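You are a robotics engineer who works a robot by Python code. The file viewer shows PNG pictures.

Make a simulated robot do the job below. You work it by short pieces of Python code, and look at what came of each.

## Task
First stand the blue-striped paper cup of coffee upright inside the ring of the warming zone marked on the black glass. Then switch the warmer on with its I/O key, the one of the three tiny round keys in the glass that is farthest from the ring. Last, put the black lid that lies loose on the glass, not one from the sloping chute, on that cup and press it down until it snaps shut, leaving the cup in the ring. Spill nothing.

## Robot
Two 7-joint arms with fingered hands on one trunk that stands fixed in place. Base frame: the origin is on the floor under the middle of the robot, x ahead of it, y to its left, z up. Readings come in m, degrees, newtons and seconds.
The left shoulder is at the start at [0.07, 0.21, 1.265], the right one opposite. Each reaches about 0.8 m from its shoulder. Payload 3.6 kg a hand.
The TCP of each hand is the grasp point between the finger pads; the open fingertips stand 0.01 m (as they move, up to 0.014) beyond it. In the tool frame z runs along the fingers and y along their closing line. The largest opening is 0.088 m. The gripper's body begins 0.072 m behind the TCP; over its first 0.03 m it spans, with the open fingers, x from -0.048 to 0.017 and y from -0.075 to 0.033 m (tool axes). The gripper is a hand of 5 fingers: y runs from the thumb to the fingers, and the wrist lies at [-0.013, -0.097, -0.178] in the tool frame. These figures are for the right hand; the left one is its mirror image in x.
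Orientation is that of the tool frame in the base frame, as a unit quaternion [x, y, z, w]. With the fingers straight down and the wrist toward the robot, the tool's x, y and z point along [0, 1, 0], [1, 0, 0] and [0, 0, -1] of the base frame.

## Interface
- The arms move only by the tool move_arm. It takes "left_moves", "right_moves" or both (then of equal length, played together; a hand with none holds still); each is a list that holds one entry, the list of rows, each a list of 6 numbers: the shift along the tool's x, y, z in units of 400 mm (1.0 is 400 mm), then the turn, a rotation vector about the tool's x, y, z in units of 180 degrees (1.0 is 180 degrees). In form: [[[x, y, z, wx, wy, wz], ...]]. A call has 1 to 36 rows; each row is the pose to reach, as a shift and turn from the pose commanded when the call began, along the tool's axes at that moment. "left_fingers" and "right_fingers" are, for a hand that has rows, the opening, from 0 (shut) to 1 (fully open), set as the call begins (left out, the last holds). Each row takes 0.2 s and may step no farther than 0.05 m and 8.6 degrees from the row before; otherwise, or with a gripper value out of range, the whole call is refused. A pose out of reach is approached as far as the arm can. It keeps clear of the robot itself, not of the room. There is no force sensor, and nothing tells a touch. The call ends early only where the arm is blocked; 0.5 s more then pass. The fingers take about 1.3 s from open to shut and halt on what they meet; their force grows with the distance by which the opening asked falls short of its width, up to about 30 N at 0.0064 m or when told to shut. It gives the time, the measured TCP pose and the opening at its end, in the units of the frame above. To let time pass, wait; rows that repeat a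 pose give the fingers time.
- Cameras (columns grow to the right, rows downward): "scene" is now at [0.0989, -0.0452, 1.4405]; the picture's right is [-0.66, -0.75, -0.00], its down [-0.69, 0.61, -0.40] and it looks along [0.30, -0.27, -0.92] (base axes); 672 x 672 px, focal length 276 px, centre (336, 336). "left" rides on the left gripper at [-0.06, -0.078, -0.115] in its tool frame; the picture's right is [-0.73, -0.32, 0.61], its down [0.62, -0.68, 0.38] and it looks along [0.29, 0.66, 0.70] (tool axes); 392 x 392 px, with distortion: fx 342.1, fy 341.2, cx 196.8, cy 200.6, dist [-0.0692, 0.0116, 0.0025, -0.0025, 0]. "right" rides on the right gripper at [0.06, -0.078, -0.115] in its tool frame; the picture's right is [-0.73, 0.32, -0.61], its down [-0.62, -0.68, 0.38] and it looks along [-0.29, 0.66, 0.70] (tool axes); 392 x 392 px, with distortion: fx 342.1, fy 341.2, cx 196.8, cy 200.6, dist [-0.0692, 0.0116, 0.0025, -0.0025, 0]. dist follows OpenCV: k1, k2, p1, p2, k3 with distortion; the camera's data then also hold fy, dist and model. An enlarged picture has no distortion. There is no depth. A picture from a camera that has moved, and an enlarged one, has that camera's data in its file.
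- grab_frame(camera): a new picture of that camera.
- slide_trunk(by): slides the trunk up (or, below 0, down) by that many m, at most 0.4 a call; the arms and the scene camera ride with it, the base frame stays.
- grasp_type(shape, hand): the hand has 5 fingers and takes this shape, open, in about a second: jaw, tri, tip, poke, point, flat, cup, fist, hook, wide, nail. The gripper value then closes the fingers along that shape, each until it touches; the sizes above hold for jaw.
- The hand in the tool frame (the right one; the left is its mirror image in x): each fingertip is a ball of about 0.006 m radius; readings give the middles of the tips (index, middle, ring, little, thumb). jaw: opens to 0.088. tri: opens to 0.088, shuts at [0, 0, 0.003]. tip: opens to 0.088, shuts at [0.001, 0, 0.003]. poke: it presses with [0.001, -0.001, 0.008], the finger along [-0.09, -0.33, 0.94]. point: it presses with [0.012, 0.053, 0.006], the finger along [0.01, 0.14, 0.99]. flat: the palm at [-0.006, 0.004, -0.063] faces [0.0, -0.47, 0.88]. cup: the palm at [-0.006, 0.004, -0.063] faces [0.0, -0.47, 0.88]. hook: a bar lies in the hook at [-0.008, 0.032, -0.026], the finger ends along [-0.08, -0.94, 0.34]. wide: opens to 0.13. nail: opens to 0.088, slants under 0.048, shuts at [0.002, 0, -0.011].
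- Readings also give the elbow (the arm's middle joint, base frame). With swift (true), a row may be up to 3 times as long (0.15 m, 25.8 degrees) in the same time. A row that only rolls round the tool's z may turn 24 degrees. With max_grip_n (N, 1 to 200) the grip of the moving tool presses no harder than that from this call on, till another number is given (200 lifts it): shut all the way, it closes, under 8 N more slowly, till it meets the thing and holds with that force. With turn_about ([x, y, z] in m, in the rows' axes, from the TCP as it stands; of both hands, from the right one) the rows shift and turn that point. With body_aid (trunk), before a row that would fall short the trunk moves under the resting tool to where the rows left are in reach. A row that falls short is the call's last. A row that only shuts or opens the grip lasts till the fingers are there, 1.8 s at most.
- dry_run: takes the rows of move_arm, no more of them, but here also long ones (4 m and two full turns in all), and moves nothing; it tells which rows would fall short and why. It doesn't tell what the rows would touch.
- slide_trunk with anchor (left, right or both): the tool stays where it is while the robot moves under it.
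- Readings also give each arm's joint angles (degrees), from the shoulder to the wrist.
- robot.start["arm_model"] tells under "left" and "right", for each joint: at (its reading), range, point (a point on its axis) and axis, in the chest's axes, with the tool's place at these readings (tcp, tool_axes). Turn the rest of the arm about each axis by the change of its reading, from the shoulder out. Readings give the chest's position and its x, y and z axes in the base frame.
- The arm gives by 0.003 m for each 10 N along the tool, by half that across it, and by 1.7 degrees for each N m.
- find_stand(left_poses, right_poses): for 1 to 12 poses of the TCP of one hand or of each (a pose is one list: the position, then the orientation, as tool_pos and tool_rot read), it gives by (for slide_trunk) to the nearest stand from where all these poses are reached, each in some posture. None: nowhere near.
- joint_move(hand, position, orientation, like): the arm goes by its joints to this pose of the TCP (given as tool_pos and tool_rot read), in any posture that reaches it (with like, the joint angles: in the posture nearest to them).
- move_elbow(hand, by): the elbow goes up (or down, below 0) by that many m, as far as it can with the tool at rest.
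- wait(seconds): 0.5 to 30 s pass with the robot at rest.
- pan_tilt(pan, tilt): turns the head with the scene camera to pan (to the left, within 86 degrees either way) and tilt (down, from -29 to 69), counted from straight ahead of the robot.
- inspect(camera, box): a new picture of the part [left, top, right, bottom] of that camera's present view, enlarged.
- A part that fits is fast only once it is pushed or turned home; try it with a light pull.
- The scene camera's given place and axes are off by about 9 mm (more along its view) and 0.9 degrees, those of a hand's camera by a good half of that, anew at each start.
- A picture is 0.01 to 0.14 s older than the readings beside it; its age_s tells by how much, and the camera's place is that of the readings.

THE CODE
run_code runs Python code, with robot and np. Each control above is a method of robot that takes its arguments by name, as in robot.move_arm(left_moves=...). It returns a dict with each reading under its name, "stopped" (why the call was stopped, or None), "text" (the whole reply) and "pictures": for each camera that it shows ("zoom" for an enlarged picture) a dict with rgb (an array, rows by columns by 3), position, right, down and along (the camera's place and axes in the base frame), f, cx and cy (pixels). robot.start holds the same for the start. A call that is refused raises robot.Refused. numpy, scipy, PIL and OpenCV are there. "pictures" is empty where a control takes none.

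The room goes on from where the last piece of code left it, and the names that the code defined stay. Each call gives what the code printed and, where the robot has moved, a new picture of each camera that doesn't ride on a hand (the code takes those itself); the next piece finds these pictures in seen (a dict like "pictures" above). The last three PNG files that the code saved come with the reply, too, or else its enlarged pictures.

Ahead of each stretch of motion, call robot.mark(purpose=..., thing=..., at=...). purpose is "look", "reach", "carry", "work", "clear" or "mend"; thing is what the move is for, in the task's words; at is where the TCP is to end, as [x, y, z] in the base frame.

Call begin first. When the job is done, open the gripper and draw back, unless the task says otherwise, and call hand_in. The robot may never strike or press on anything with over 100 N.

Request:
begin()

```text
The code runs in /workdir/runs/start0.
clock: 0.0
left_tool_pos: [0.4032, -0.0757, 0.8426]
left_tool_rot: [0.707, 0.707, 0.0, 0.0]
left_grip_width: 0.0878
left_shape: jaw
left_fingertips: [[-0.0046, 0.049, 0.0012], [0.0089, 0.0502, 0.0022], [0.0235, 0.0496, -0.0002], [0.0363, 0.0478, -0.0163], [-0.0003, -0.0497, 0.0009]]
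left_joint angles: [4.0, -7.5, -47.2, 98.4, -28.7, -80.4, 45.3]
left_elbow: [0.1096, 0.1479, 0.9668]
right_tool_pos: [0.183, -0.5483, 0.8918]
right_tool_rot: [0.707, 0.707, 0.001, -0.001]
right_grip_width: 0.0874
right_shape: jaw
right_fingertips: [[0.0049, 0.0489, 0.002], [-0.0088, 0.0493, 0.0019], [-0.0231, 0.0502, 0.0004], [-0.0364, 0.0479, -0.016], [-0.0003, -0.0506, 0.0011]]
right_joint angles: [-43.1, 20.4, 62.8, 107.9, 73.1, -70.8, -46.6]
right_elbow: [-0.1101, -0.345, 1.0542]
trunk travel left (down, up): [-0.801, 0.139]
chest position: [-0.0003, -0.0022, 1.2644]
chest axes: [[1.0, 0.0, -0.0004], [0.0, 1.0, 0.0017], [0.0004, -0.0017, 1.0]]
head pan, tilt: [-41.5, 66.1]
at 0 s; pictures: scene
```

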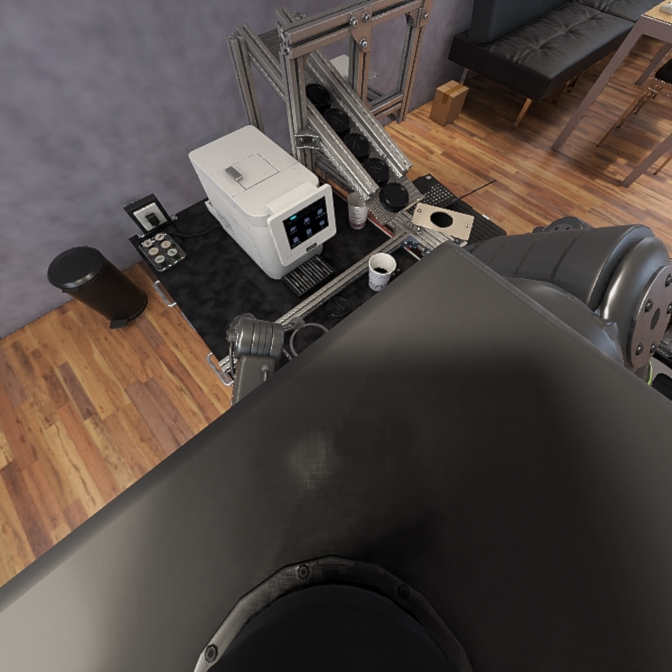

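```python
from PIL import Image
import json
print({k:v for k,v in robot.start.items() if k not in ('pictures','text')})
def save(p,name,scale=1):
    im=Image.fromarray(p['rgb'].astype(np.uint8))
    if scale!=1: im=im.resize((int(im.width*scale),int(im.height*scale)),Image.LANCZOS)
    im.save(name)
z=robot.inspect(camera='scene',box=[260,190,480,410])
print(z['pictures']['zoom'].keys())
save(z['pictures']['zoom'],'a.png')
l=robot.grab_frame(camera='left'); r=robot.grab_frame(camera='right')
save(l['pictures']['left'],'l.png',2); save(r['pictures']['right'],'r.png',2)
for p in (z['pictures']['zoom'],l['pictures']['left'],r['pictures']['right']):
    print({k:(v if k!='rgb' else v.shape) for k,v in p.items()})
```

```text
{'stopped': None, 'clock': 0.0, 'left_tool_pos': [0.4032, -0.0757, 0.8426], 'left_tool_rot': [0.707, 0.707, 0.0, 0.0], 'left_grip_width': 0.0878, 'left_shape': 'jaw', 'left_fingertips': [[-0.0046, 0.049, 0.0012], [0.0089, 0.0502, 0.0022], [0.0235, 0.0496, -0.0002], [0.0363, 0.0478, -0.0163], [-0.0003, -0.0497, 0.0009]], 'left_joint angles': [4.0, -7.5, -47.2, 98.4, -28.7, -80.4, 45.3], 'left_elbow': [0.1096, 0.1479, 0.9668], 'right_tool_pos': [0.183, -0.5483, 0.8918], 'right_tool_rot': [0.707, 0.707, 0.001, -0.001], 'right_grip_width': 0.0874, 'right_shape': 'jaw', 'right_fingertips': [[0.0049, 0.0489, 0.002], [-0.0088, 0.0493, 0.0019], [-0.0231, 0.0502, 0.0004], [-0.0364, 0.0479, -0.016], [-0.0003, -0.0506, 0.0011]], 'right_joint angles': [-43.1, 20.4, 62.8, 107.9, 73.1, -70.8, -46.6], 'right_elbow': [-0.1101, -0.345, 1.0542], 'trunk travel left (down, up)': [-0.801, 0.139], 'chest position': [-0.0003, -0.0022, 1.2644], 'chest axes': [[1.0, 0.0, -0.0004], [0.0, 1.0, 0.0017], [0.0004, -0.0017, 1.0]], 'head pan, tilt': [-41.5, 66.1], 'arm_model': {'left':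 {'at': [3.97, -7.48, -47.17, 98.39, -28.71, -80.41, 45.28], 'range': [[-66.0, 170.0], [-23.0, 147.0], [-147.0, 147.0], [2.0, 144.0], [-164.0, 164.0], [-81.0, 81.0], [-172.0, 172.0]], 'point': [[0.0695, 0.1446, -0.0001], [0.0695, 0.2125, -0.0002], [0.0758, 0.2004, -0.0912], [0.1102, 0.1509, -0.2994], [0.176, 0.0788, -0.3005], [0.3055, -0.0598, -0.2438], [0.3387, -0.0599, -0.2877]], 'axis': [[0.0, -1.0, 0.0017], [0.9976, 0.0001, 0.0696], [-0.069, 0.1319, 0.9889], [-0.7378, -0.6739, 0.0384], [-0.6542, 0.6999, -0.2866], [-0.5672, -0.7047, -0.4262], [-0.6022, 0.0019, 0.7983]], 'slides': [False, False, False, False, False, False, False], 'tcp': [0.4025, -0.0729, -0.4215], 'tool_axes': [[-0.0001, 1.0, -0.0024], [1.0, 0.0001, 0.0005], [0.0005, -0.0024, -1.0]]}, 'right': {'at': [-43.13, 20.42, 62.83, 107.87, 73.08, -70.82, -46.61], 'range': [[-66.0, 170.0], [-23.0, 147.0], [-147.0, 147.0], [2.0, 144.0], [-164.0, 164.0], [-81.0, 81.0], [-172.0, 172.0]], 'point': [[0.0695, -0.1401, 0.0004], [0.0695, -0.2081, 0.0005], [0.0105, -0.2403, -0.0624], [-0.1111, -0.3398, -0.2116], [-0.0573, -0.4209, -0.2192], [0.0845, -0.5568, -0.1934], [0.1176, -0.5569, -0.2374]], 'axis': [[0.0, -1.0, 0.0017], [-0.7301, 0.0012, 0.6833], [-0.6404, -0.3502, -0.6836], [-0.5407, -0.4266, 0.725], [0.7157, -0.6862, 0.13], [-0.5803, -0.6879, -0.436], [0.6021, -0.0019, -0.7984]], 'slides': [False, False, False, False, False, False, False], 'tcp': [0.1814, -0.5446, -0.3713], 'tool_axes': [[0.0001, 1.0, -0.0023], [1.0, -0.0001, 0.0004], [0.0004, -0.0023, -1.0]]}}}
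dict_keys(['position', 'right', 'down', 'along', 'f', 'cx', 'cy', 'age_s', 'rgb'])
{'position': array([ 0.0989, -0.0452,  1.4405]), 'right': array([-0.662 , -0.7495, -0.001 ]), 'down': array([-0.6855,  0.606 , -0.4035]), 'along': array([ 0.303 , -0.2664, -0.915 ]), 'f': 843.5, 'cx': 232.1, 'cy': 446.0, 'age_s': 0.041, 'rgb': (672, 672, 3)}
{'position': array([ 0.326 , -0.1345,  0.9578]), 'right': array([-0.3228, -0.7248, -0.6087]), 'down': array([-0.6805,  0.6248, -0.3831]), 'along': array([ 0.6579,  0.2905, -0.6948]), 'f': 342.1, 'cx': 196.8, 'cy': 200.6, 'fy': 341.2, 'dist': array([-0.0692,  0.0116,  0.0025, -0.0025,  0.    ]), 'model': 'radial', 'age_s': 0.027, 'rgb': (392, 392, 3)}
{'position': array([ 0.1054, -0.4876,  1.0058]), 'right': array([ 0.3227, -0.7266,  0.6066]), 'down': array([-0.6817, -0.6229, -0.3835]), 'along': array([ 0.6565, -0.2898, -0.6964]), 'f': 342.1, 'cx': 196.8, 'cy': 200.6, 'fy': 341.2, 'dist': array([-0.0692,  0.0116,  0.0025, -0.0025,  0.    ]), 'model': 'radial', 'age_s': 0.046, 'rgb': (392, 392, 3)}
at 0 s; pictures: a.png, l.png, r.png
```

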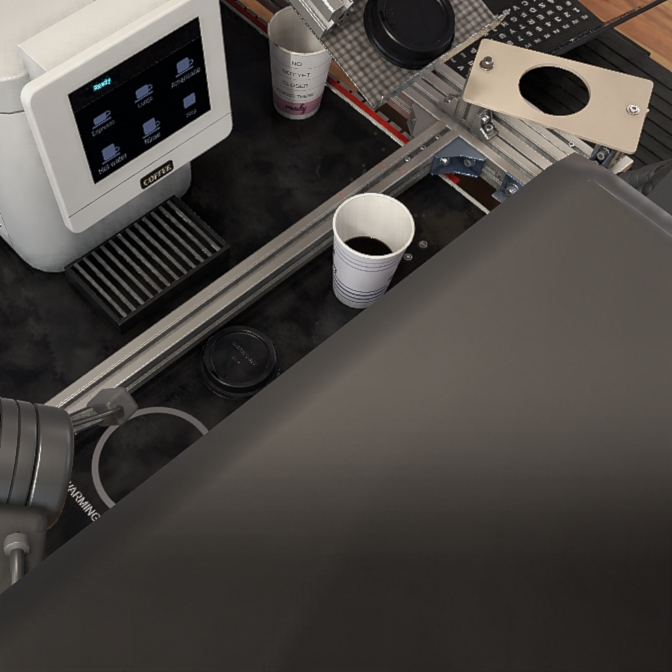

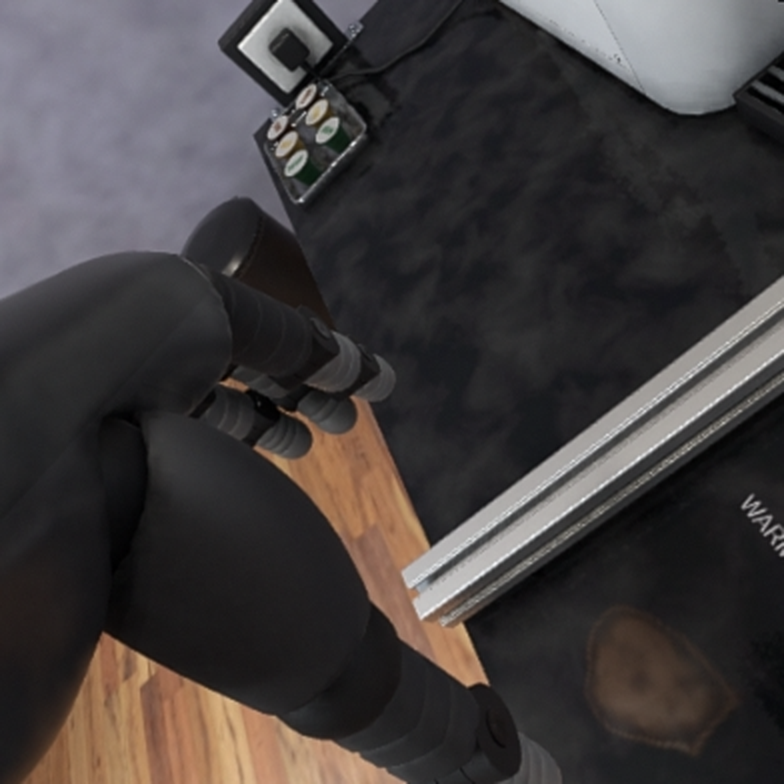

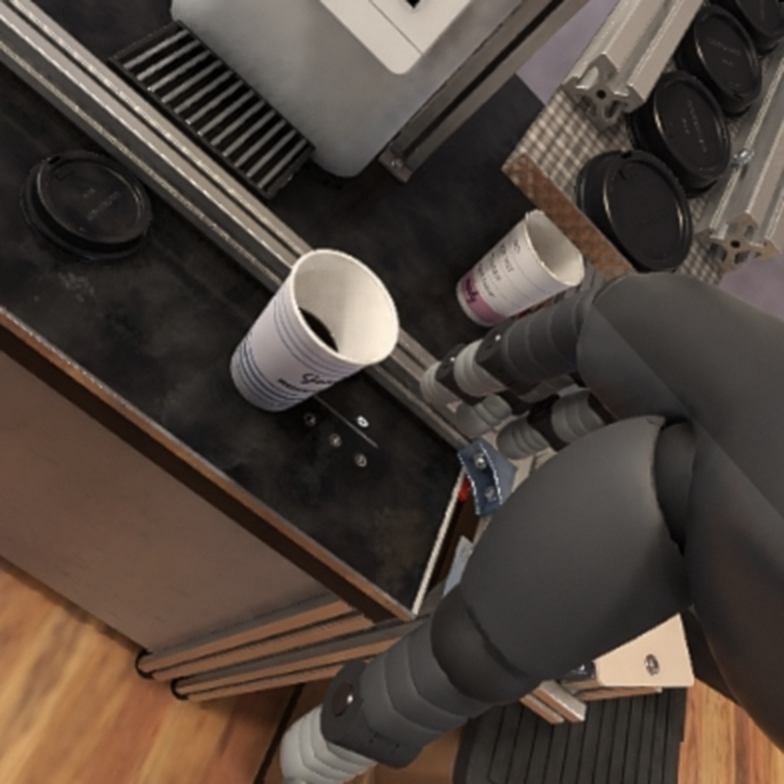

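```python
import cv2
from scipy.spatial.transform import Rotation as Rot
P={}
def zoom(cam,box,name):
    z=robot.inspect(camera=cam,box=box)['pictures']['zoom']; P[name]=z; save(z,name+'.png'); return z
def ray(p,u,v):
    if 'dist' in p and p.get('dist') is not None:
        K=np.array([[p['f'],0,p['cx']],[0,p.get('fy',p['f']),p['cy']],[0,0,1]])
        x,y=cv2.undistortPoints(np.array([[[u,v]]],float),K,np.array(p['dist'],float))[0,0]
    else:
        x=(u-p['cx'])/p['f']; y=(v-p['cy'])/p['f']
    d=x*np.array(p['right'])+y*np.array(p['down'])+np.array(p['along'])
    return np.array(p['position']),d/np.linalg.norm(d)
def onz(p,u,v,z):
    o,d=ray(p,u,v); return o+d*(z-o[2])/d[2]
def proj(p,X):
    X=np.atleast_2d(X)-np.array(p['position'])
    c=np.stack([X@np.array(p['right']),X@np.array(p['down']),X@np.array(p['along'])],1)
    if 'dist' in p and p.get('dist') is not None:
        K=np.array([[p['f'],0,p['cx']],[0,p.get('fy',p['f']),p['cy']],[0,0,1]])
        return cv2.projectPoints(c,np.zeros(3),np.zeros(3),K,np.array(p['dist'],float))[0][:,0]
    return np.stack([p['cx']+p['f']*c[:,0]/c[:,2],p['cy']+p['f']*c[:,1]/c[:,2]],1)
def tri(obs):
    A=np.zeros((3,3));b=np.zeros(3);rs=[]
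    for p,u,v in obs:
        o,d=ray(p,u,v);M=np.eye(3)-np.outer(d,d);A+=M;b+=M@o;rs.append((o,M))
    X=np.linalg.solve(A,b)
    return X,[np.linalg.norm(M@(X-o)) for o,M in rs]
P['s0']=z['pictures']['zoom'];P['l0']=l['pictures']['left'];P['r0']=r['pictures']['right']
zoom('scene',[350,235,420,305],'s1')
zoom('right',[105,115,215,245],'r1')
zoom('scene',[280,285,360,365],'s2')
for k in ('s1','r1','s2'): print({a:(b if a!='rgb' else b.shape) for a,b in P[k].items()})
```

```text
{'position': array([ 0.0989, -0.0452,  1.4405]), 'right': array([-0.662 , -0.7495, -0.001 ]), 'down': array([-0.6855,  0.606 , -0.4035]), 'along': array([ 0.303 , -0.2664, -0.915 ]), 'f': 2650.9, 'cx': -134.4, 'cy': 969.6, 'age_s': 0.041, 'rgb': (672, 672, 3)}
{'position': array([ 0.1054, -0.4876,  1.0058]), 'right': array([ 0.3227, -0.7266,  0.6066]), 'down': array([-0.6817, -0.6229, -0.3835]), 'along': array([ 0.6565, -0.2898, -0.6964]), 'f': 1020.8, 'cx': 306.5, 'cy': 258.8, 'age_s': 0.046, 'rgb': (392, 392, 3)}
{'position': array([ 0.0989, -0.0452,  1.4405]), 'right': array([-0.662 , -0.7495, -0.001 ]), 'down': array([-0.6855,  0.606 , -0.4035]), 'along': array([ 0.303 , -0.2664, -0.915 ]), 'f': 2319.5, 'cx': 470.4, 'cy': 428.4, 'age_s': 0.041, 'rgb': (672, 672, 3)}
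at 0 s; pictures: s1.png, r1.png, s2.png
```

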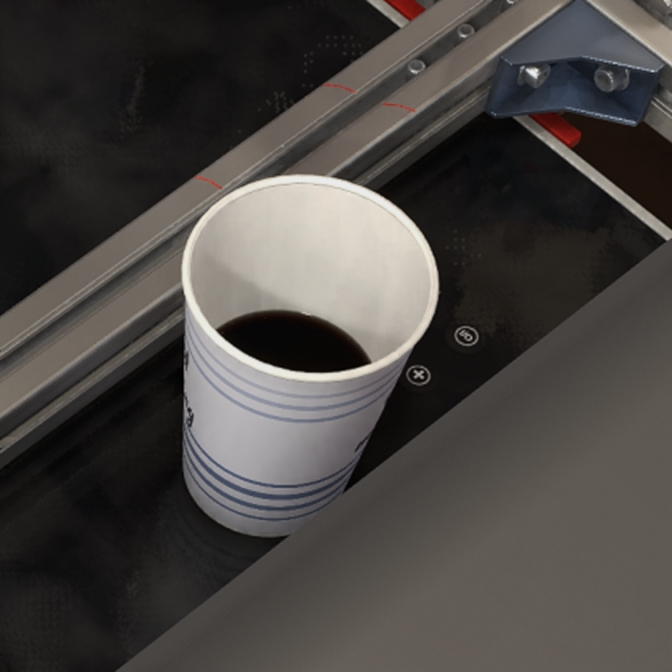

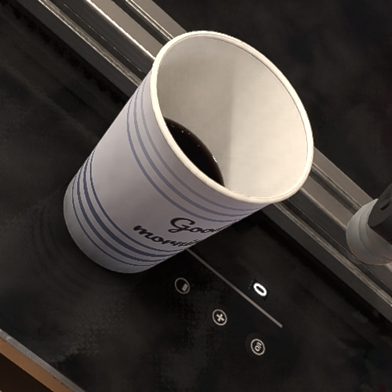

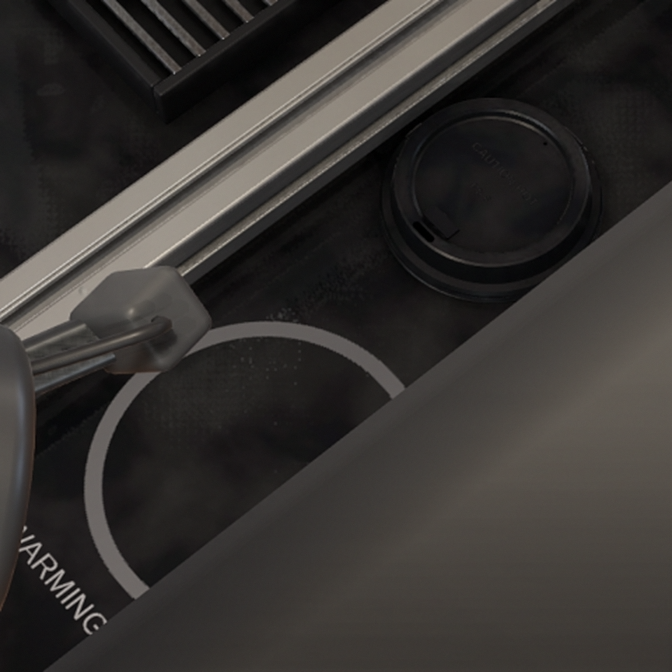

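```python
print(tri([(P['s1'],466,336),(P['r1'],258,347)]))
print(tri([(P['s1'],418.5,375),(P['r1'],219.5,317)]))
zoom('right',[140,190,200,250],'r2')
zoom('right',[5,65,85,145],'r3')
zoom('right',[110,115,210,215],'r4')
for n in ('r2','r3','r4'): save(P[n],n+'.png',2)
```

```text
(array([ 0.43581021, -0.66238449,  0.57329095]), [np.float64(0.0017326383692844163), np.float64(0.0017326383692845234)])
(array([ 0.43520738, -0.63421329,  0.57338864]), [np.float64(0.0016243814122515598), np.float64(0.0016243814122516378)])
at 0 s; pictures: r2.png, r3.png, r4.png
```

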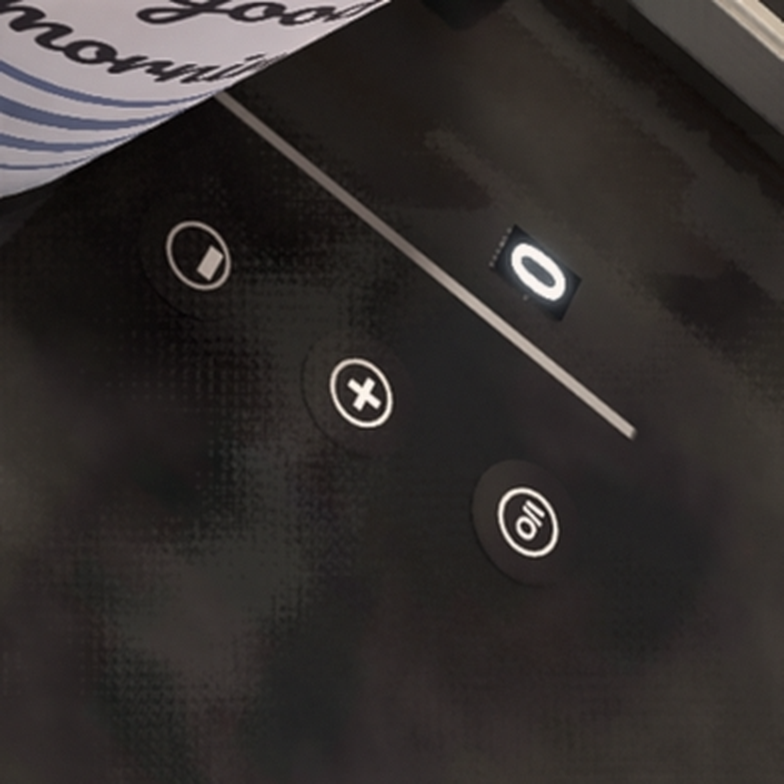

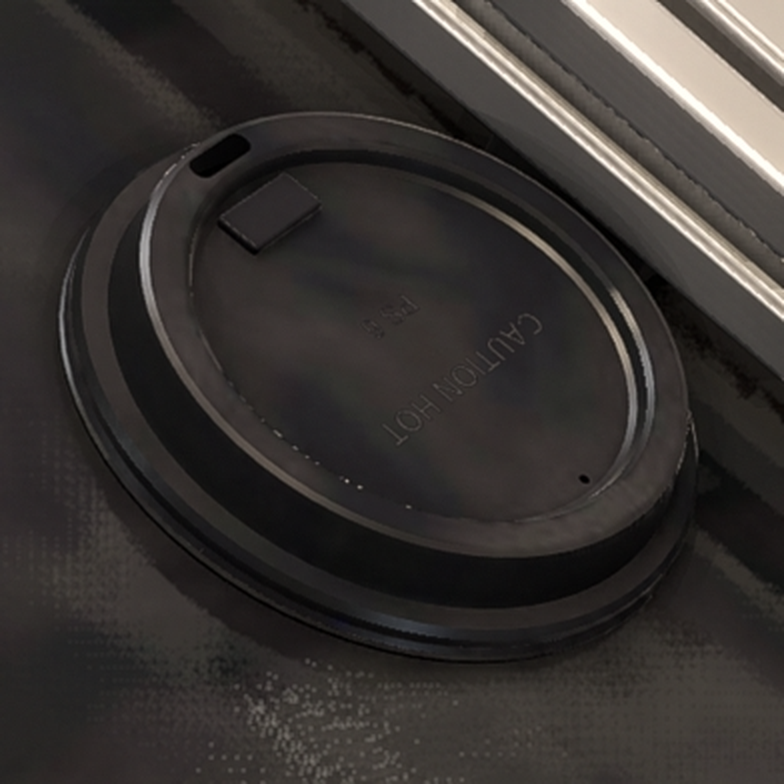

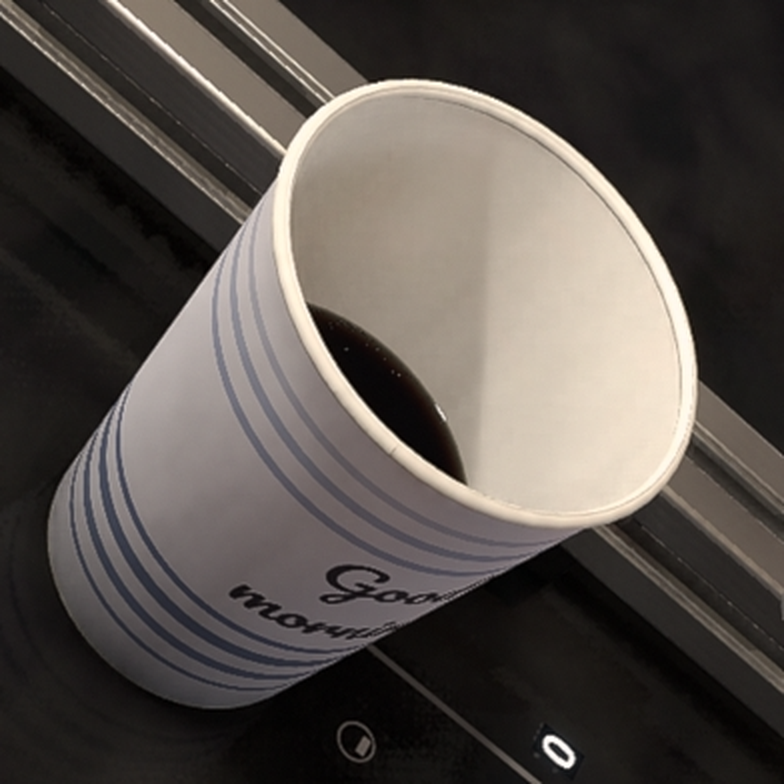

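```python
from scipy.optimize import least_squares
def fitc(obs,x0,fixz=None,fixr=None):
    # obs: list of (pic, pts) ; horizontal circle
    def unpack(x):
        cx,cy=x[0],x[1]; i=2
        if fixz is None: z=x[i]; i+=1
        else: z=fixz
        r=x[i] if fixr is None else fixr
        return cx,cy,z,r
    def res(x):
        cx,cy,z,r=unpack(x); out=[]
        for p,pts in obs:
            for u,v in pts:
                X=onz(p,u,v,z); out.append(np.hypot(X[0]-cx,X[1]-cy)-r)
        return np.array(out)
    xx=[x0[0],x0[1]]+([x0[2]] if fixz is None else [])+([x0[3]] if fixr is None else [])
    s=least_squares(res,xx); return np.round(unpack(s.x),4), round(float(np.sqrt(np.mean(s.fun**2))),5)
h=lambda L,s=2:[((u+0.5)/s-0.5,(v+0.5)/s-0.5) for u,v in L]
rim_r=h([(410,79),(340,94),(290,147),(273,220),(288,305),(330,390),(400,464),(480,512),(560,529),(630,513),(680,460),(697,380),(678,290),(630,205),(560,135),(480,92)])
rim_s=[(300,175),(240,188),(198,220),(182,265),(195,320),(240,362),(310,381),(380,367),(425,328),(438,285),(420,230),(370,189)]
print('rim',fitc([(P['r4'],rim_r),(P['s1'],rim_s)],[0.43,-0.55,0.7,0.045]))
foot_r=h([(48,530),(52,575),(75,630),(120,677),(170,702),(220,709),(255,700)])
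foot_s=[(184,475),(195,502),(225,526),(260,536),(285,535)]
print('foot',fitc([(P['r4'],foot_r)],[0.43,-0.55,0.7,0.03],fixz=0.573))
print('foot',fitc([(P['s1'],foot_s)],[0.43,-0.55,0.7,0.03],fixz=0.573))
for zz in (0.68,0.69,0.70,0.71,0.72):
    print(zz,fitc([(P['r4'],rim_r)],[0.43,-0.55,0.7,0.045],fixz=zz),fitc([(P['s1'],rim_s)],[0.43,-0.55,0.7,0.045],fixz=zz))
lid_r=h([(58,315),(68,380),(110,465),(200,560),(320,630),(470,662),(570,645),(650,595),(695,510),(75,240)])
print('lid base',fitc([(P['r3'],lid_r)],[0.43,-0.35,0.7,0.045],fixz=0.574))
lidtop_r=h([(320,111),(250,122),(175,170),(140,250),(160,340),(230,440),(330,510),(450,553),(560,553),(650,510),(690,440),(680,340),(620,250),(520,170),(420,125)])
lidtop_s=[(485,97),(430,115),(397,160),(397,205),(430,248),(490,268),(550,255),(590,210),(588,160),(550,115)]
print('lid top',fitc([(P['r3'],lidtop_r),(P['s2'],lidtop_s)],[0.43,-0.35,0.59,0.04]))
ring_s=[(270,321),(220,328),(340,337),(385,362),(407,387),(130,378),(98,425),(84,485),(95,545),(132,596)]
print('ring',fitc([(P['s2'],ring_s)],[0.43,-0.25,0.7,0.06],fixz=0.573))
for u,v in ((198.5,255),(361,392),(528,522),(538,272)):
    print(onz(P['r2'],*h([(u,v)])[0],0.573))
```

```text
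rim (array([ 0.4451, -0.558 ,  0.6871,  0.0448]), 0.00053)
foot (array([ 0.4433, -0.5587,  0.573 ,  0.0299]), 9e-05)
foot (array([ 0.4436, -0.5554,  0.573 ,  0.0313]), 0.00012)
0.68 (array([ 0.453 , -0.5599,  0.68  ,  0.0457]), 0.00035) (array([ 0.448 , -0.5623,  0.68  ,  0.0453]), 0.00028)
0.69 (array([ 0.4424, -0.5577,  0.69  ,  0.0443]), 0.00034) (array([ 0.4434, -0.5555,  0.69  ,  0.0448]), 0.00027)
0.7 (array([ 0.4317, -0.5555,  0.7   ,  0.0429]), 0.00033) (array([ 0.4388, -0.5487,  0.7   ,  0.0442]), 0.00027)
0.71 (array([ 0.421 , -0.5533,  0.71  ,  0.0415]), 0.00032) (array([ 0.4342, -0.5419,  0.71  ,  0.0436]), 0.00027)
0.72 (array([ 0.4103, -0.5511,  0.72  ,  0.0401]), 0.00031) (array([ 0.4296, -0.5351,  0.72  ,  0.043 ]), 0.00026)
lid base (array([ 0.4591, -0.3786,  0.574 ,  0.0475]), 0.00026)
lid top (array([ 0.4621, -0.3772,  0.5873,  0.0412]), 0.00131)
ring (array([ 0.4258, -0.2196,  0.573 ,  0.0712]), 0.00045)
[ 0.43781577 -0.60821526  0.573     ]
[ 0.43710959 -0.63549283  0.573     ]
[ 0.43771155 -0.66365447  0.573     ]
[ 0.47097795 -0.64952633  0.573     ]
at 0 s; pictures: none, as the robot has not moved
```

```python
zoom('scene',[370,160,500,290],'s3')
zoom('right',[196,0,392,196],'r5'); save(P['r5'],'r5.png',2)
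zoom('right',[190,196,386,392],'r6'); save(P['r6'],'r6.png',2)
```

```text
at 0 s; pictures: s3.png, r5.png, r6.png
```

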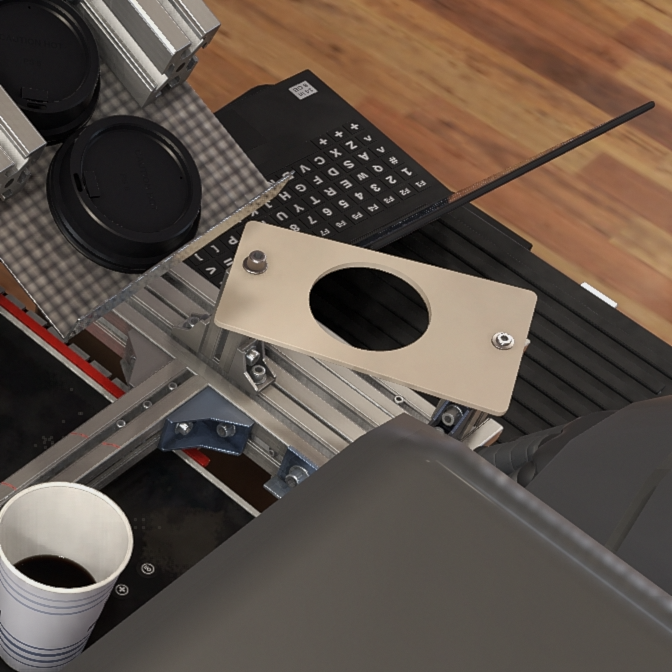

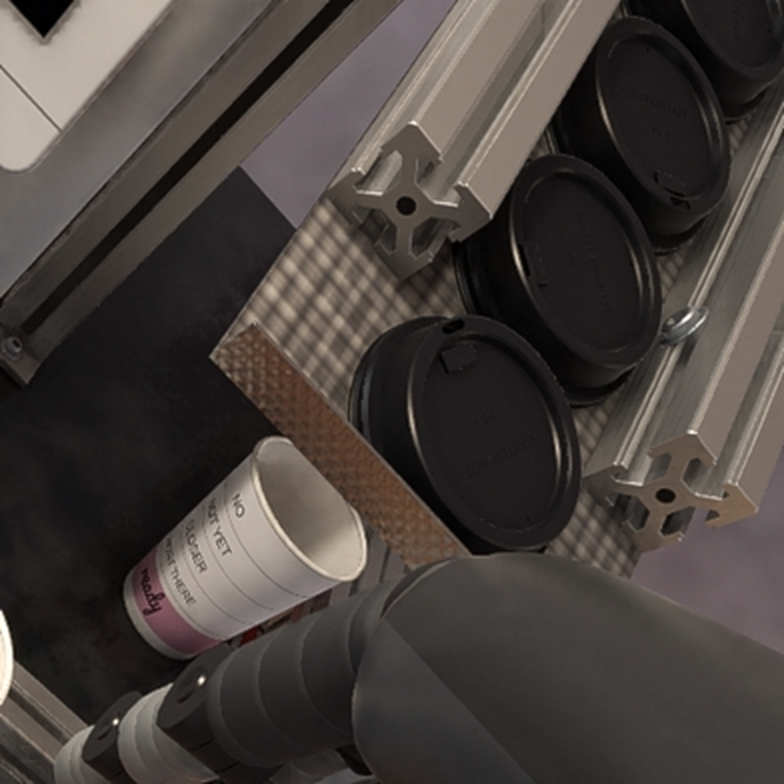

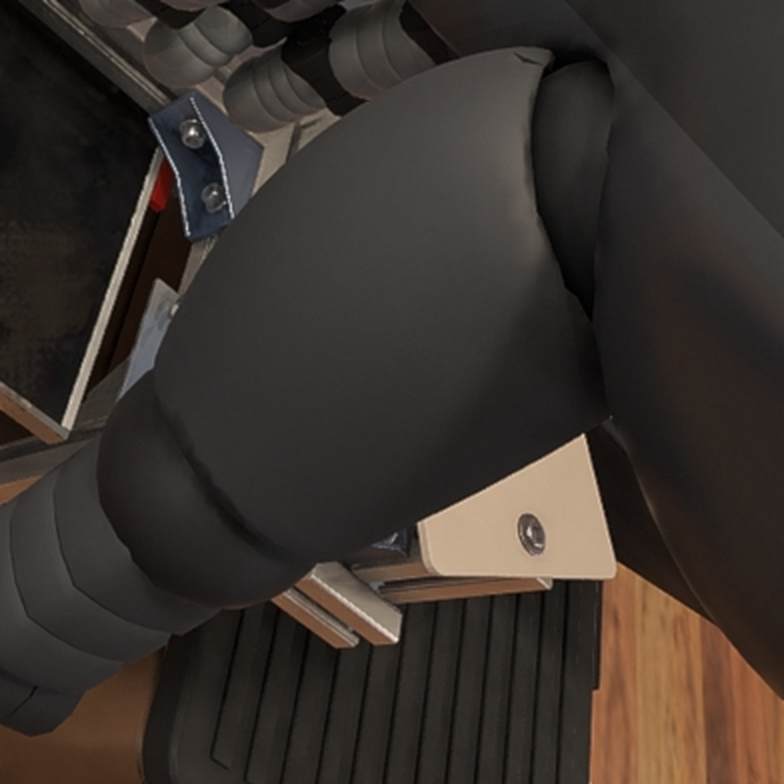

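```python
hh=lambda u,v:h([(u,v)])[0]
print('plate bolt',tri([(P['s3'],503,340),(P['r6'],*hh(531,534))]))
print('plate corner',tri([(P['s3'],506,415),(P['r6'],*hh(428,574))]))
print('chute corner',tri([(P['s3'],62,338),(P['r5'],*hh(210,355))]))
print('chute lid tab',tri([(P['s3'],92,186),(P['r5'],*hh(459,358))]))
print('bracket bolt',tri([(P['s3'],184,428),(P['r6'],*hh(191,133))]))
print('bracket bolt2',tri([(P['s3'],227,430),(P['r6'],*hh(212,196))]))
print('chute profile',tri([(P['s3'],180,82),(P['r5'],*hh(665,495))]))
for u,v in ((0,307),(200,462),(412,610),(460,475)):
    print('edge',onz(P['r0'],*hh(u,v),0.573))
for u,v in ((402,570),(415,620),(440,625),(465,622),(784,385),(784,280),(500,720)):
    print('left rail',onz(P['l0'],*hh(u,v),0.573),onz(P['l0'],*hh(u,v),0.61))
for u,v in ((60,405),(250,295),(440,125),(130,385),(330,255)):
    print('scene rail',onz(P['s0'],u,v,0.573),onz(P['s0'],u,v,0.61))
AM=robot.start['arm_model']
def fk(hand,q,chest=np.array([0,-0.002,1.2644]),allpts=False):
    m=AM[hand]; R=np.eye(3); t=np.zeros(3); pts=[]
    for i in range(7):
        p=np.array(m['point'][i]); a=np.array(m['axis'][i]); a=a/np.linalg.norm(a)
        pts.append(R@p+t+chest)
        Ri=Rot.from_rotvec(a*np.radians(q[i]-m['at'][i])).as_matrix()
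        t=R@(p-Ri@p)+t; R=R@Ri
    pos=R@np.array(m['tcp'])+t+chest; Rt=R@np.array(m['tool_axes']).T
    return (pos,Rt,pts) if allpts else (pos,Rt)
print(fk('right',AM['right']['at'],allpts=True))
```

```text
plate bolt (array([ 0.35192396, -0.87969542,  0.7114933 ]), [np.float64(0.000766152086522193), np.float64(0.0007661520865222156)])
plate corner (array([ 0.30963739, -0.82786619,  0.71198873]), [np.float64(0.000777092242772571), np.float64(0.0007770922427723969)])
chute corner (array([ 0.48210381, -0.56442345,  0.82079637]), [np.float64(0.0017283955057866606), np.float64(0.001728395505786461)])
chute lid tab (array([ 0.52922118, -0.62828981,  0.85868362]), [np.float64(0.0012515011694677225), np.float64(0.0012515011694677475)])
bracket bolt (array([ 0.49146185, -0.75029479,  0.60958614]), [np.float64(0.0010264116882441761), np.float64(0.0010264116882442798)])
bracket bolt2 (array([ 0.46729309, -0.76981351,  0.61269862]), [np.float64(0.0007109398211529104), np.float64(0.0007109398211529576)])
chute profile (array([ 0.54502224, -0.7163958 ,  0.87347174]), [np.float64(0.0009448746759664279), np.float64(0.0009448746759665731)])
edge [ 0.35001327 -0.38952884  0.573     ]
edge [ 0.34710155 -0.55378915  0.573     ]
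edge [ 0.35279919 -0.75883999  0.573     ]
edge [ 0.49693885 -0.75966473  0.573     ]
left rail [0.56068846 0.07631862 0.573     ] [0.53812226 0.0560476  0.61      ]
left rail [0.52334207 0.0811147  0.573     ] [0.50436687 0.06038252 0.61      ]
left rail [0.509939   0.06498791 0.573     ] [0.49225256 0.04580638 0.61      ]
left rail [0.50170176 0.04749226 0.573     ] [0.48480736 0.029993   0.61      ]
left rail [ 0.50579359 -0.1900075   0.573     ] [ 0.48850575 -0.18467024  0.61      ]
left rail [ 0.55875809 -0.23273782  0.573     ] [ 0.5363775  -0.22329187  0.61      ]
left rail [0.43890518 0.05220709 0.573     ] [0.42804891 0.03425449 0.61      ]
scene rail [ 0.55571107 -0.18371456  0.573     ] [ 0.53622748 -0.17780673  0.61      ]
scene rail [ 0.52263776 -0.4474474   0.573     ] [ 0.50456479 -0.43029102  0.61      ]
scene rail [ 0.55526993 -0.82165257  0.573     ] [ 0.53580516 -0.78853586  0.61      ]
scene rail [ 0.52271352 -0.26019241  0.573     ] [ 0.50463732 -0.25102271  0.61      ]
scene rail [ 0.50054505 -0.56186873  0.573     ] [ 0.48341436 -0.53983214  0.61      ]
(array([ 0.1814, -0.5466,  0.8931]), array([[ 1.0e-04,  1.0e+00,  4.0e-04],
       [ 1.0e+00, -1.0e-04, -2.3e-03],
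       [-2.3e-03,  4.0e-04, -1.0e+00]]), [array([ 0.0695, -0.1421,  1.2648]), array([ 0.0695, -0.2101,  1.2649]), array([ 0.0105, -0.2423,  1.202 ]), array([-0.1111, -0.3418,  1.0528]), array([-0.0573, -0.4229,  1.0452]), array([ 0.0845, -0.5588,  1.071 ]), array([ 0.1176, -0.5589,  1.027 ])])
at 0 s; pictures: none, as the robot has not moved
```

```python
S=dict(robot.start)
def upd(r):
    for k,v in r.items():
        if k not in('pictures','text'): S[k]=v
    return r
def pose(hand): return np.array(S[hand+'_tool_pos']),Rot.from_quat(S[hand+'_tool_rot'])
def row(p0,R0,p,R):
    return list(R0.inv().apply(np.array(p)-p0)/0.4)+list((R0.inv()*R).as_rotvec()/np.pi)
def Rside(a,p):
    a=np.radians(a);p=np.radians(p)
    z=np.array([np.cos(a)*np.cos(p),np.sin(a)*np.cos(p),-np.sin(p)]);x=np.array([np.cos(a)*np.sin(p),np.sin(a)*np.sin(p),np.cos(p)])
    return Rot.from_matrix(np.stack([x,np.cross(z,x),z],1))
def Rdown(yaw):
    a=np.radians(yaw);y=np.array([np.cos(a),np.sin(a),0]);z=np.array([0,0,-1.])
    return Rot.from_matrix(np.stack([np.cross(y,z),y,z],1))
def ik(hand,p,R,q0,drop=0,w=0.002):
    lim=np.array(AM[hand]['range']); ch=np.array([0,-0.002,1.2644-drop]); Rm=R.as_matrix()
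    def f(q):
        pp,RR=fk(hand,q,ch)
        return np.r_[(pp-p)*10,Rot.from_matrix(RR@Rm.T).as_rotvec()*2,w*(q-q0)/57.3]
    s=least_squares(f,np.clip(q0,lim[:,0]+2.1,lim[:,1]-2.1),bounds=(lim[:,0]+2,lim[:,1]-2))
    return s.x,np.linalg.norm(s.fun[:3])/10,np.degrees(np.linalg.norm(s.fun[3:6])/2)
seq=[('pre',[0.36,-0.58,0.69],Rside(15,20)),('cup',[0.45,-0.556,0.65],Rside(15,20)),('mid',[0.43,-0.38,0.69],Rside(22,20)),('ring',[0.432,-0.216,0.65],Rside(30,20)),
('back',[0.36,-0.27,0.69],Rside(25,25)),('overkey',[0.43,-0.65,0.64],Rdown(-50)),('key',[0.437,-0.663,0.58],Rdown(-50)),('overlid',[0.45,-0.385,0.64],Rdown(-70)),('lid',[0.459,-0.378,0.588],Rdown(-70)),('up',[0.44,-0.36,0.73],Rdown(-60)),('oncup',[0.426,-0.22,0.70],Rdown(-30))]
for drop in (0.14,0.18,0.22):
    q=np.array(AM['right']['at']);print('drop',drop)
    for n,p,R in seq:
        q,e1,e2=ik('right',np.array(p),R,q,drop)
        pts=fk('right',q,np.array([0,-0.002,1.2644-drop]),True)[2]
        print(n,np.round(q),round(e1,4),round(e2,1),'elbow',np.round(pts[3],2),'wrist',np.round(pts[6],2))
    p0,R0=pose('right')
    d=robot.dry_run(right_moves=[[row(p0,R0,np.array(p)+[0,0,drop],R) for n,p,R in seq]])
    print(d['text'])
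```

```text
drop 0.14
pre [ -3.   6.  67.  74.  84. -43. -11.] 0.0 0.0 elbow [ 0.07 -0.27  0.82] wrist [ 0.22 -0.55  0.72]
cup [ 10.   8.  64.  57.  85. -37. -27.] 0.0 0.0 elbow [ 0.13 -0.28  0.83] wrist [ 0.31 -0.53  0.68]
mid [ -1. -21.  57.  96.  70. -39. -13.] 0.0 0.0 elbow [ 0.08 -0.12  0.83] wrist [ 0.29 -0.37  0.72]
ring [-19. -21.  24.  92. 101. -18. -40.] 0.0 0.0 elbow [ 0.   -0.11  0.84] wrist [ 0.29 -0.23  0.68]
back [-32. -21.  25. 111.  74. -16.  -7.] 0.0 0.0 elbow [-0.06 -0.11  0.86] wrist [ 0.22 -0.27  0.74]
overkey [ 12.  36.  23.  52.  17. -44.  17.] 0.0 0.0 elbow [ 0.14 -0.4   0.89] wrist [ 0.38 -0.61  0.77]
key [ 32.  38.  11.  11.  27. -20.   3.] 0.0075 0.9 elbow [ 0.22 -0.4   0.94] wrist [ 0.38 -0.62  0.72]
overlid [ 51.   8.  -2.   4. -37. -66.  87.] 0.0818 20.8 elbow [ 0.32 -0.25  0.95] wrist [ 0.53 -0.33  0.72]
lid [ 45.   7.   1.   4. -44. -56.  95.] 0.0626 14.1 elbow [ 0.31 -0.25  0.93] wrist [ 0.51 -0.32  0.68]
up [ 61.   6.  36.   4. -69. -79.  67.] 0.116 33.0 elbow [ 0.35 -0.26  1.  ] wrist [ 0.58 -0.32  0.81]
oncup [ 55. -12.  14.   4. -59. -75.  63.] 0.1346 37.7 elbow [ 0.33 -0.15  0.97] wrist [ 0.56 -0.13  0.76]
right hand would fall short: row 6, 7 (row 6: joint 3, 5 at its end (1 is at the shoulder); short by 0.106 m and 19.0 degrees; another posture of the arm reaches the last pose; with body_aid the robot looks for a place from which the rows are in reach)
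right fingertips at the last pose, as now bent (base frame): [[0.47, -0.239, 0.838], [0.464, -0.251, 0.837], [0.457, -0.264, 0.84], [0.448, -0.274, 0.856], [0.382, -0.194, 0.838]]
drop 0.18
pre [ -4.   5.  67.  84.  76. -45.   0.] 0.0 0.0 elbow [ 0.06 -0.26  0.78] wrist [ 0.22 -0.55  0.72]
cup [  7.   5.  62.  70.  75. -36. -10.] 0.0 0.0 elbow [ 0.12 -0.26  0.79] wrist [ 0.31 -0.53  0.68]
mid [ -5. -21.  53. 105.  61. -39.   1.] 0.0 0.0 elbow [ 0.06 -0.12  0.79] wrist [ 0.29 -0.37  0.72]
ring [-22. -21.  21. 102.  77. -15. -14.] 0.0 0.0 elbow [-0.02 -0.11  0.81] wrist [ 0.29 -0.23  0.68]
back [-35. -21.  23. 120.  52. -18.  16.] 0.0 0.0 elbow [-0.08 -0.11  0.83] wrist [ 0.22 -0.27  0.74]
overkey [  7.  39.  22.  62.  19. -52.  21.] 0.0 0.0 elbow [ 0.13 -0.41  0.86] wrist [ 0.38 -0.61  0.77]
key [ 20.  38.  18.  36.  20. -36.  13.] 0.0 0.0 elbow [ 0.17 -0.41  0.87] wrist [ 0.39 -0.62  0.71]
overlid [  6.  -2.  18.  98. -33. -79.  51.] 0.0 0.0 elbow [ 0.13 -0.21  0.78] wrist [ 0.42 -0.33  0.77]
lid [  7.  -2.  17.  86. -35. -71.  58.] 0.0 0.0 elbow [ 0.13 -0.21  0.78] wrist [ 0.43 -0.32  0.72]
up [ 13. -21.  31. 116. -39. -79.  18.] 0.0017 0.7 elbow [ 0.16 -0.11  0.81] wrist [ 0.4  -0.31  0.86]
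oncup [ -6. -21.   7. 123. -28. -75.  11.] 0.0 0.0 elbow [ 0.07 -0.1   0.8 ] wrist [ 0.36 -0.2   0.83]
every row is in reach
right fingertips at the last pose, as now bent (base frame): [[0.47, -0.239, 0.878], [0.464, -0.251, 0.877], [0.457, -0.263, 0.88], [0.448, -0.274, 0.896], [0.382, -0.193, 0.878]]
drop 0.22
pre [ -4.   4.  68.  93.  68. -49.  10.] 0.0 0.0 elbow [ 0.06 -0.26  0.74] wrist [ 0.22 -0.55  0.72]
cup [  7.   3.  62.  81.  64. -39.   3.] 0.0 0.0 elbow [ 0.12 -0.25  0.74] wrist [ 0.31 -0.53  0.68]
mid [ -6. -21.  50. 114.  53. -41.  12.] 0.0 0.0 elbow [ 0.06 -0.12  0.75] wrist [ 0.29 -0.37  0.72]
ring [-25. -21.  18. 112.  51. -16.  13.] 0.0 0.0 elbow [-0.03 -0.11  0.77] wrist [ 0.29 -0.23  0.68]
back [-37. -21.  22. 129.  37. -22.  32.] 0.0 0.0 elbow [-0.08 -0.11  0.8 ] wrist [ 0.22 -0.27  0.74]
overkey [  4.  42.  22.  70.  22. -58.  24.] 0.0 0.0 elbow [ 0.11 -0.42  0.83] wrist [ 0.38 -0.61  0.77]
key [ 13.  40.  18.  51.  21. -45.  19.] 0.0 0.0 elbow [ 0.15 -0.41  0.83] wrist [ 0.39 -0.62  0.71]
overlid [ 11. -12.  27. 104. -39. -79.  38.] 0.0 0.0 elbow [ 0.16 -0.16  0.75] wrist [ 0.42 -0.33  0.77]
lid [ 11. -12.  27.  94. -41. -71.  45.] 0.0 0.0 elbow [ 0.15 -0.16  0.75] wrist [ 0.43 -0.32  0.72]
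up [ 13. -21.  29. 121. -40. -79.  17.] 0.0115 5.2 elbow [ 0.16 -0.11  0.77] wrist [ 0.39 -0.31  0.85]
oncup [ -6. -21.   5. 128. -30. -79.  10.] 0.0046 2.5 elbow [ 0.07 -0.1   0.76] wrist [ 0.36 -0.2   0.83]
every row is in reach
right fingertips at the last pose, as now bent (base frame): [[0.47, -0.239, 0.918], [0.464, -0.251, 0.917], [0.457, -0.263, 0.92], [0.448, -0.274, 0.936], [0.382, -0.193, 0.918]]
at 0 s; pictures: scene
```

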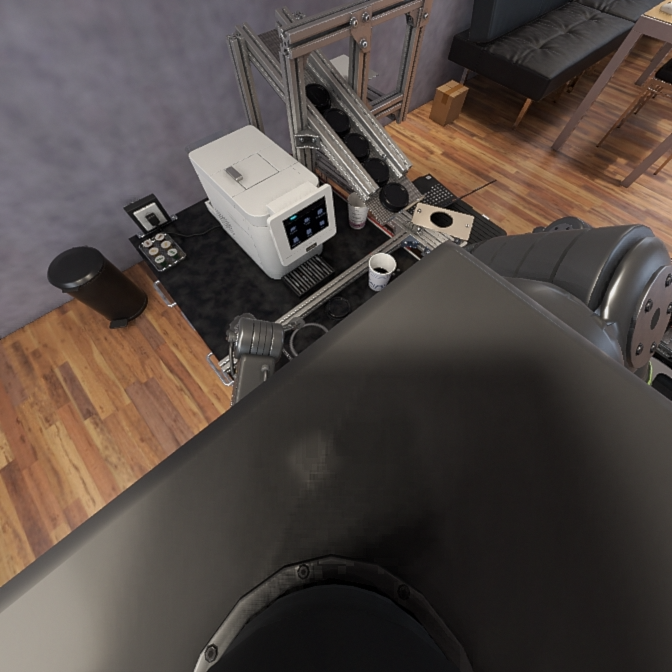

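```python
CAM={'left':(np.array([-0.06,-0.078,-0.115]),np.array([[-0.73,-0.32,0.61],[0.62,-0.68,0.38],[0.29,0.66,0.70]])),
     'right':(np.array([0.06,-0.078,-0.115]),np.array([[-0.73,0.32,-0.61],[-0.62,-0.68,0.38],[-0.29,0.66,0.70]]))}
def vcam(hand,p,Rm):
    t,A=CAM[hand]
    return dict(position=p+Rm@t,right=Rm@A[0],down=Rm@A[1],along=Rm@A[2],f=342.,cx=196.8,cy=200.6)
ch=np.array([0,-0.002,1.2644-0.18]);lim=np.array(AM['left']['range']);q0=np.array(AM['left']['at'])
R0=pose('left')[1].as_matrix()
rng=np.random.default_rng(0);out=[]
def f(q):
    p,Rm,pts=fk('left',q,ch,True);c=vcam('left',p,Rm)
    uv=proj(c,[[0.426,-0.22,0.66]])[0]
    d=np.array([0.426,-0.22,0.69])-c['position'];el=np.degrees(np.arcsin(-d[2]/np.linalg.norm(d)))
    return np.r_[(uv-[285,150])/40,max(0,0.06-p[1])*100,max(0,p[0]-0.40)*100,max(0,0.74-p[2])*100,(np.linalg.norm(d)-0.36)*20,(el-22)/6,
       Rot.from_matrix(Rm@R0.T).as_rotvec()*1.0,(q-q0)/100,max(0,0.22-pts[3][1])*50,max(0,0.2-pts[6][0])*50]
for i in range(12):
    s=least_squares(f,np.clip(q0+rng.normal(0,30,7),lim[:,0]+9,lim[:,1]-9),bounds=(lim[:,0]+8,lim[:,1]-8))
    out.append((s.cost,s.x))
out.sort(key=lambda a:a[0])
for c,q in out[:4]:
    p,Rm,pts=fk('left',q,ch,True);cm=vcam('left',p,Rm)
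    print(round(c,2),np.round(q),np.round(p,3),'cam',np.round(cm['position'],2),np.round(proj(cm,[[0.426,-0.22,0.573],[0.426,-0.22,0.69],[0.459,-0.378,0.58]])),'rot',np.degrees(Rot.from_matrix(Rm@R0.T).magnitude()).round(),'el',np.round(pts[3],2),'wr',np.round(pts[6],2));print(np.round(Rm.T,2))
```

```text
1.85 [ -4.  18.  -9. 116.  66. -73. -10.] [0.371 0.058 0.739] cam [0.31 0.14 0.85] [[291. 196.]
 [301. 113.]
 [309. 137.]] rot 56.0 el [0.08 0.3  0.79] wr [0.37 0.18 0.82]
[[ 0.55  0.56 -0.62]
 [ 0.78 -0.6   0.16]
 [-0.28 -0.58 -0.77]]
1.85 [ -4.  18.  -9. 116.  66. -73. -10.] [0.371 0.058 0.739] cam [0.31 0.14 0.85] [[291. 196.]
 [301. 113.]
 [309. 137.]] rot 56.0 el [0.08 0.3  0.79] wr [0.37 0.18 0.82]
[[ 0.55  0.56 -0.62]
 [ 0.78 -0.6   0.16]
 [-0.28 -0.58 -0.77]]
1.85 [ -4.  18.  -9. 116.  66. -73. -10.] [0.371 0.058 0.739] cam [0.31 0.14 0.85] [[291. 196.]
 [301. 113.]
 [309. 137.]] rot 56.0 el [0.08 0.3  0.79] wr [0.37 0.18 0.82]
[[ 0.55  0.56 -0.62]
 [ 0.78 -0.6   0.16]
 [-0.28 -0.58 -0.77]]
1.85 [ -4.  18.  -9. 116.  66. -73. -10.] [0.371 0.058 0.739] cam [0.31 0.14 0.85] [[291. 196.]
 [301. 113.]
 [309. 137.]] rot 56.0 el [0.08 0.3  0.79] wr [0.37 0.18 0.82]
[[ 0.56  0.56 -0.62]
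 [ 0.78 -0.6   0.16]
 [-0.28 -0.58 -0.77]]
at 0 s; pictures: none, as the robot has not moved
```

```python
from scipy.spatial.transform import Slerp
from scipy.interpolate import PchipInterpolator
def traj(p0,R0,wps,n=None,vmax=0.035,wmax=7.5,ease=0.6):
    ps=np.array([p0]+[w[0] for w in wps],float);Rs=Rot.concatenate([R0]+[w[1] for w in wps])
    seg=np.array([max(np.linalg.norm(ps[i+1]-ps[i])/vmax,np.degrees((Rs[i].inv()*Rs[i+1]).magnitude())/wmax,1e-3) for i in range(len(wps))])
    s=np.r_[0,np.cumsum(seg)]
    fp=PchipInterpolator(s,ps) if len(wps)>1 else (lambda t:ps[0]+(ps[1]-ps[0])*t/s[-1])
    fr=Slerp(s,Rs)
    m=n or max(2,int(np.ceil(s[-1]*1.2)))
    while True:
        u=np.arange(1,m+1)/m; u=(1-ease)*u+ease*(3*u**2-2*u**3); t=np.clip(u*s[-1],0,s[-1])
        L=[(np.array(fp(x)),fr(x)) for x in t]
        A=[(p0,R0)]+L
        ok=all(np.linalg.norm(A[i+1][0]-A[i][0])<0.049 and np.degrees((A[i][1].inv()*A[i+1][1]).magnitude())<8.5 for i in range(m))
        if ok: return L
        m+=1
CMD={h_:pose(h_) for h_ in('left','right')}
def rows_of(hand,L):
    p0,R0=CMD[hand]; return [[float(x) for x in row(p0,R0,p,R)] for p,R in L]
def report(r):
    print('stopped',r.get('stopped'),'t',r.get('clock'))
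    for h_ in('left','right'):
        p,R=pose(h_);pc,Rc=CMD[h_]
        print(h_,np.round(p,4),'err mm',np.round((p-pc)*1000,1),'deg',np.round(np.degrees((R*Rc.inv()).as_rotvec()),2),'w',S[h_+'_grip_width'],S[h_+'_joint angles'])
def go(right=None,left=None,**kw):
    a={}
    if right is not None: a['right_moves']=[rows_of('right',right)]
    if left is not None: a['left_moves']=[rows_of('left',left)]
    r=upd(robot.move_arm(**a,**kw))
    if right is not None: CMD['right']=right[-1]
    if left is not None: CMD['left']=left[-1]
    report(r); return r
def slide(by,**kw):
    r=upd(robot.slide_trunk(by=by,**kw))
    for h_ in('left','right'): CMD[h_]=pose(h_)
    report(r);print(S['chest position']); return r
pl,Rl=fk('left',out[0][1],ch);Rl=Rot.from_matrix(Rl)
DROP=0.18
Rg=Rside(15,15)
cup=np.array([0.4433,-0.558])
fwd=np.array([np.cos(np.radians(15)),np.sin(np.radians(15)),0])
pre=np.r_[cup,0.68]-0.105*fwd
Lr=traj(*CMD['right'],[(pre+[0,0,DROP],Rg)])
Ll=traj(*CMD['left'],[(pl+[0,0,DROP],Rl)],n=len(Lr))
print(len(Lr),len(Ll),pre)
d=robot.dry_run(right_moves=[rows_of('right',Lr)],left_moves=[rows_of('left',Ll)]);print(d['text'])
if 'every row is in reach' in d['text']:
    robot.mark(purpose='reach',thing='blue-striped paper cup of coffee',at=[float(x) for x in pre])
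    r=upd(robot.grasp_type(shape='wide',hand='right'));print(S['right_fingertips'],S['right_grip_width'])
    go(right=Lr,left=Ll)
    slide(-DROP)
    P['r10']=robot.grab_frame(camera='right')['pictures']['right'];save(P['r10'],'r10.png',2)
    P['l10']=robot.grab_frame(camera='left')['pictures']['left'];save(P['l10'],'l10.png',2)
```

```text
17 17 [ 0.34187779 -0.585176    0.68      ]
every row is in reach
left fingertips at the last pose, as now bent (base frame): [[0.406, 0.025, 0.929], [0.414, 0.032, 0.92], [0.423, 0.041, 0.914], [0.433, 0.059, 0.918], [0.331, 0.088, 0.911]]
right fingertips at the last pose, as now bent (base frame): [[0.356, -0.63, 0.865], [0.354, -0.632, 0.851], [0.348, -0.634, 0.838], [0.329, -0.637, 0.83], [0.329, -0.535, 0.86]]
[[0.0056, 0.0704, -0.0111], [-0.0089, 0.07, -0.0115], [-0.0225, 0.069, -0.0118], [-0.0367, 0.0612, -0.0277], [-0.0016, -0.0702, -0.0123]] 0.1285
stopped None t 5.7
left [0.3707 0.058  0.92  ] err mm [-0.2  0.3  0.5] deg [-0.21  0.04  0.04] w 0.0878 [5.4, 41.8, -31.9, 116.5, 76.6, -47.3, -0.1]
right [ 0.3407 -0.5834  0.861 ] err mm [-1.2  1.8  1. ] deg [-0.31 -0.12 -0.04] w 0.1293 [-8.5, 6.7, 65.1, 78.9, 92.5, -42.8, -9.1]
stopped None t 8.4
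left [0.3703 0.0589 0.741 ] err mm [0. 0. 0.] deg [0. 0. 0.] w 0.0878 [5.7, 42.2, -32.6, 116.4, 76.8, -46.6, -0.2]
right [ 0.3409 -0.5838  0.6809] err mm [0. 0. 0.] deg [0. 0. 0.] w 0.1293 [-9.0, 7.1, 64.2, 78.6, 93.7, -42.0, -9.7]
[0.0012, 0.0003, 1.0877]
at 8 s; pictures: scene, r10.png, l10.png
```

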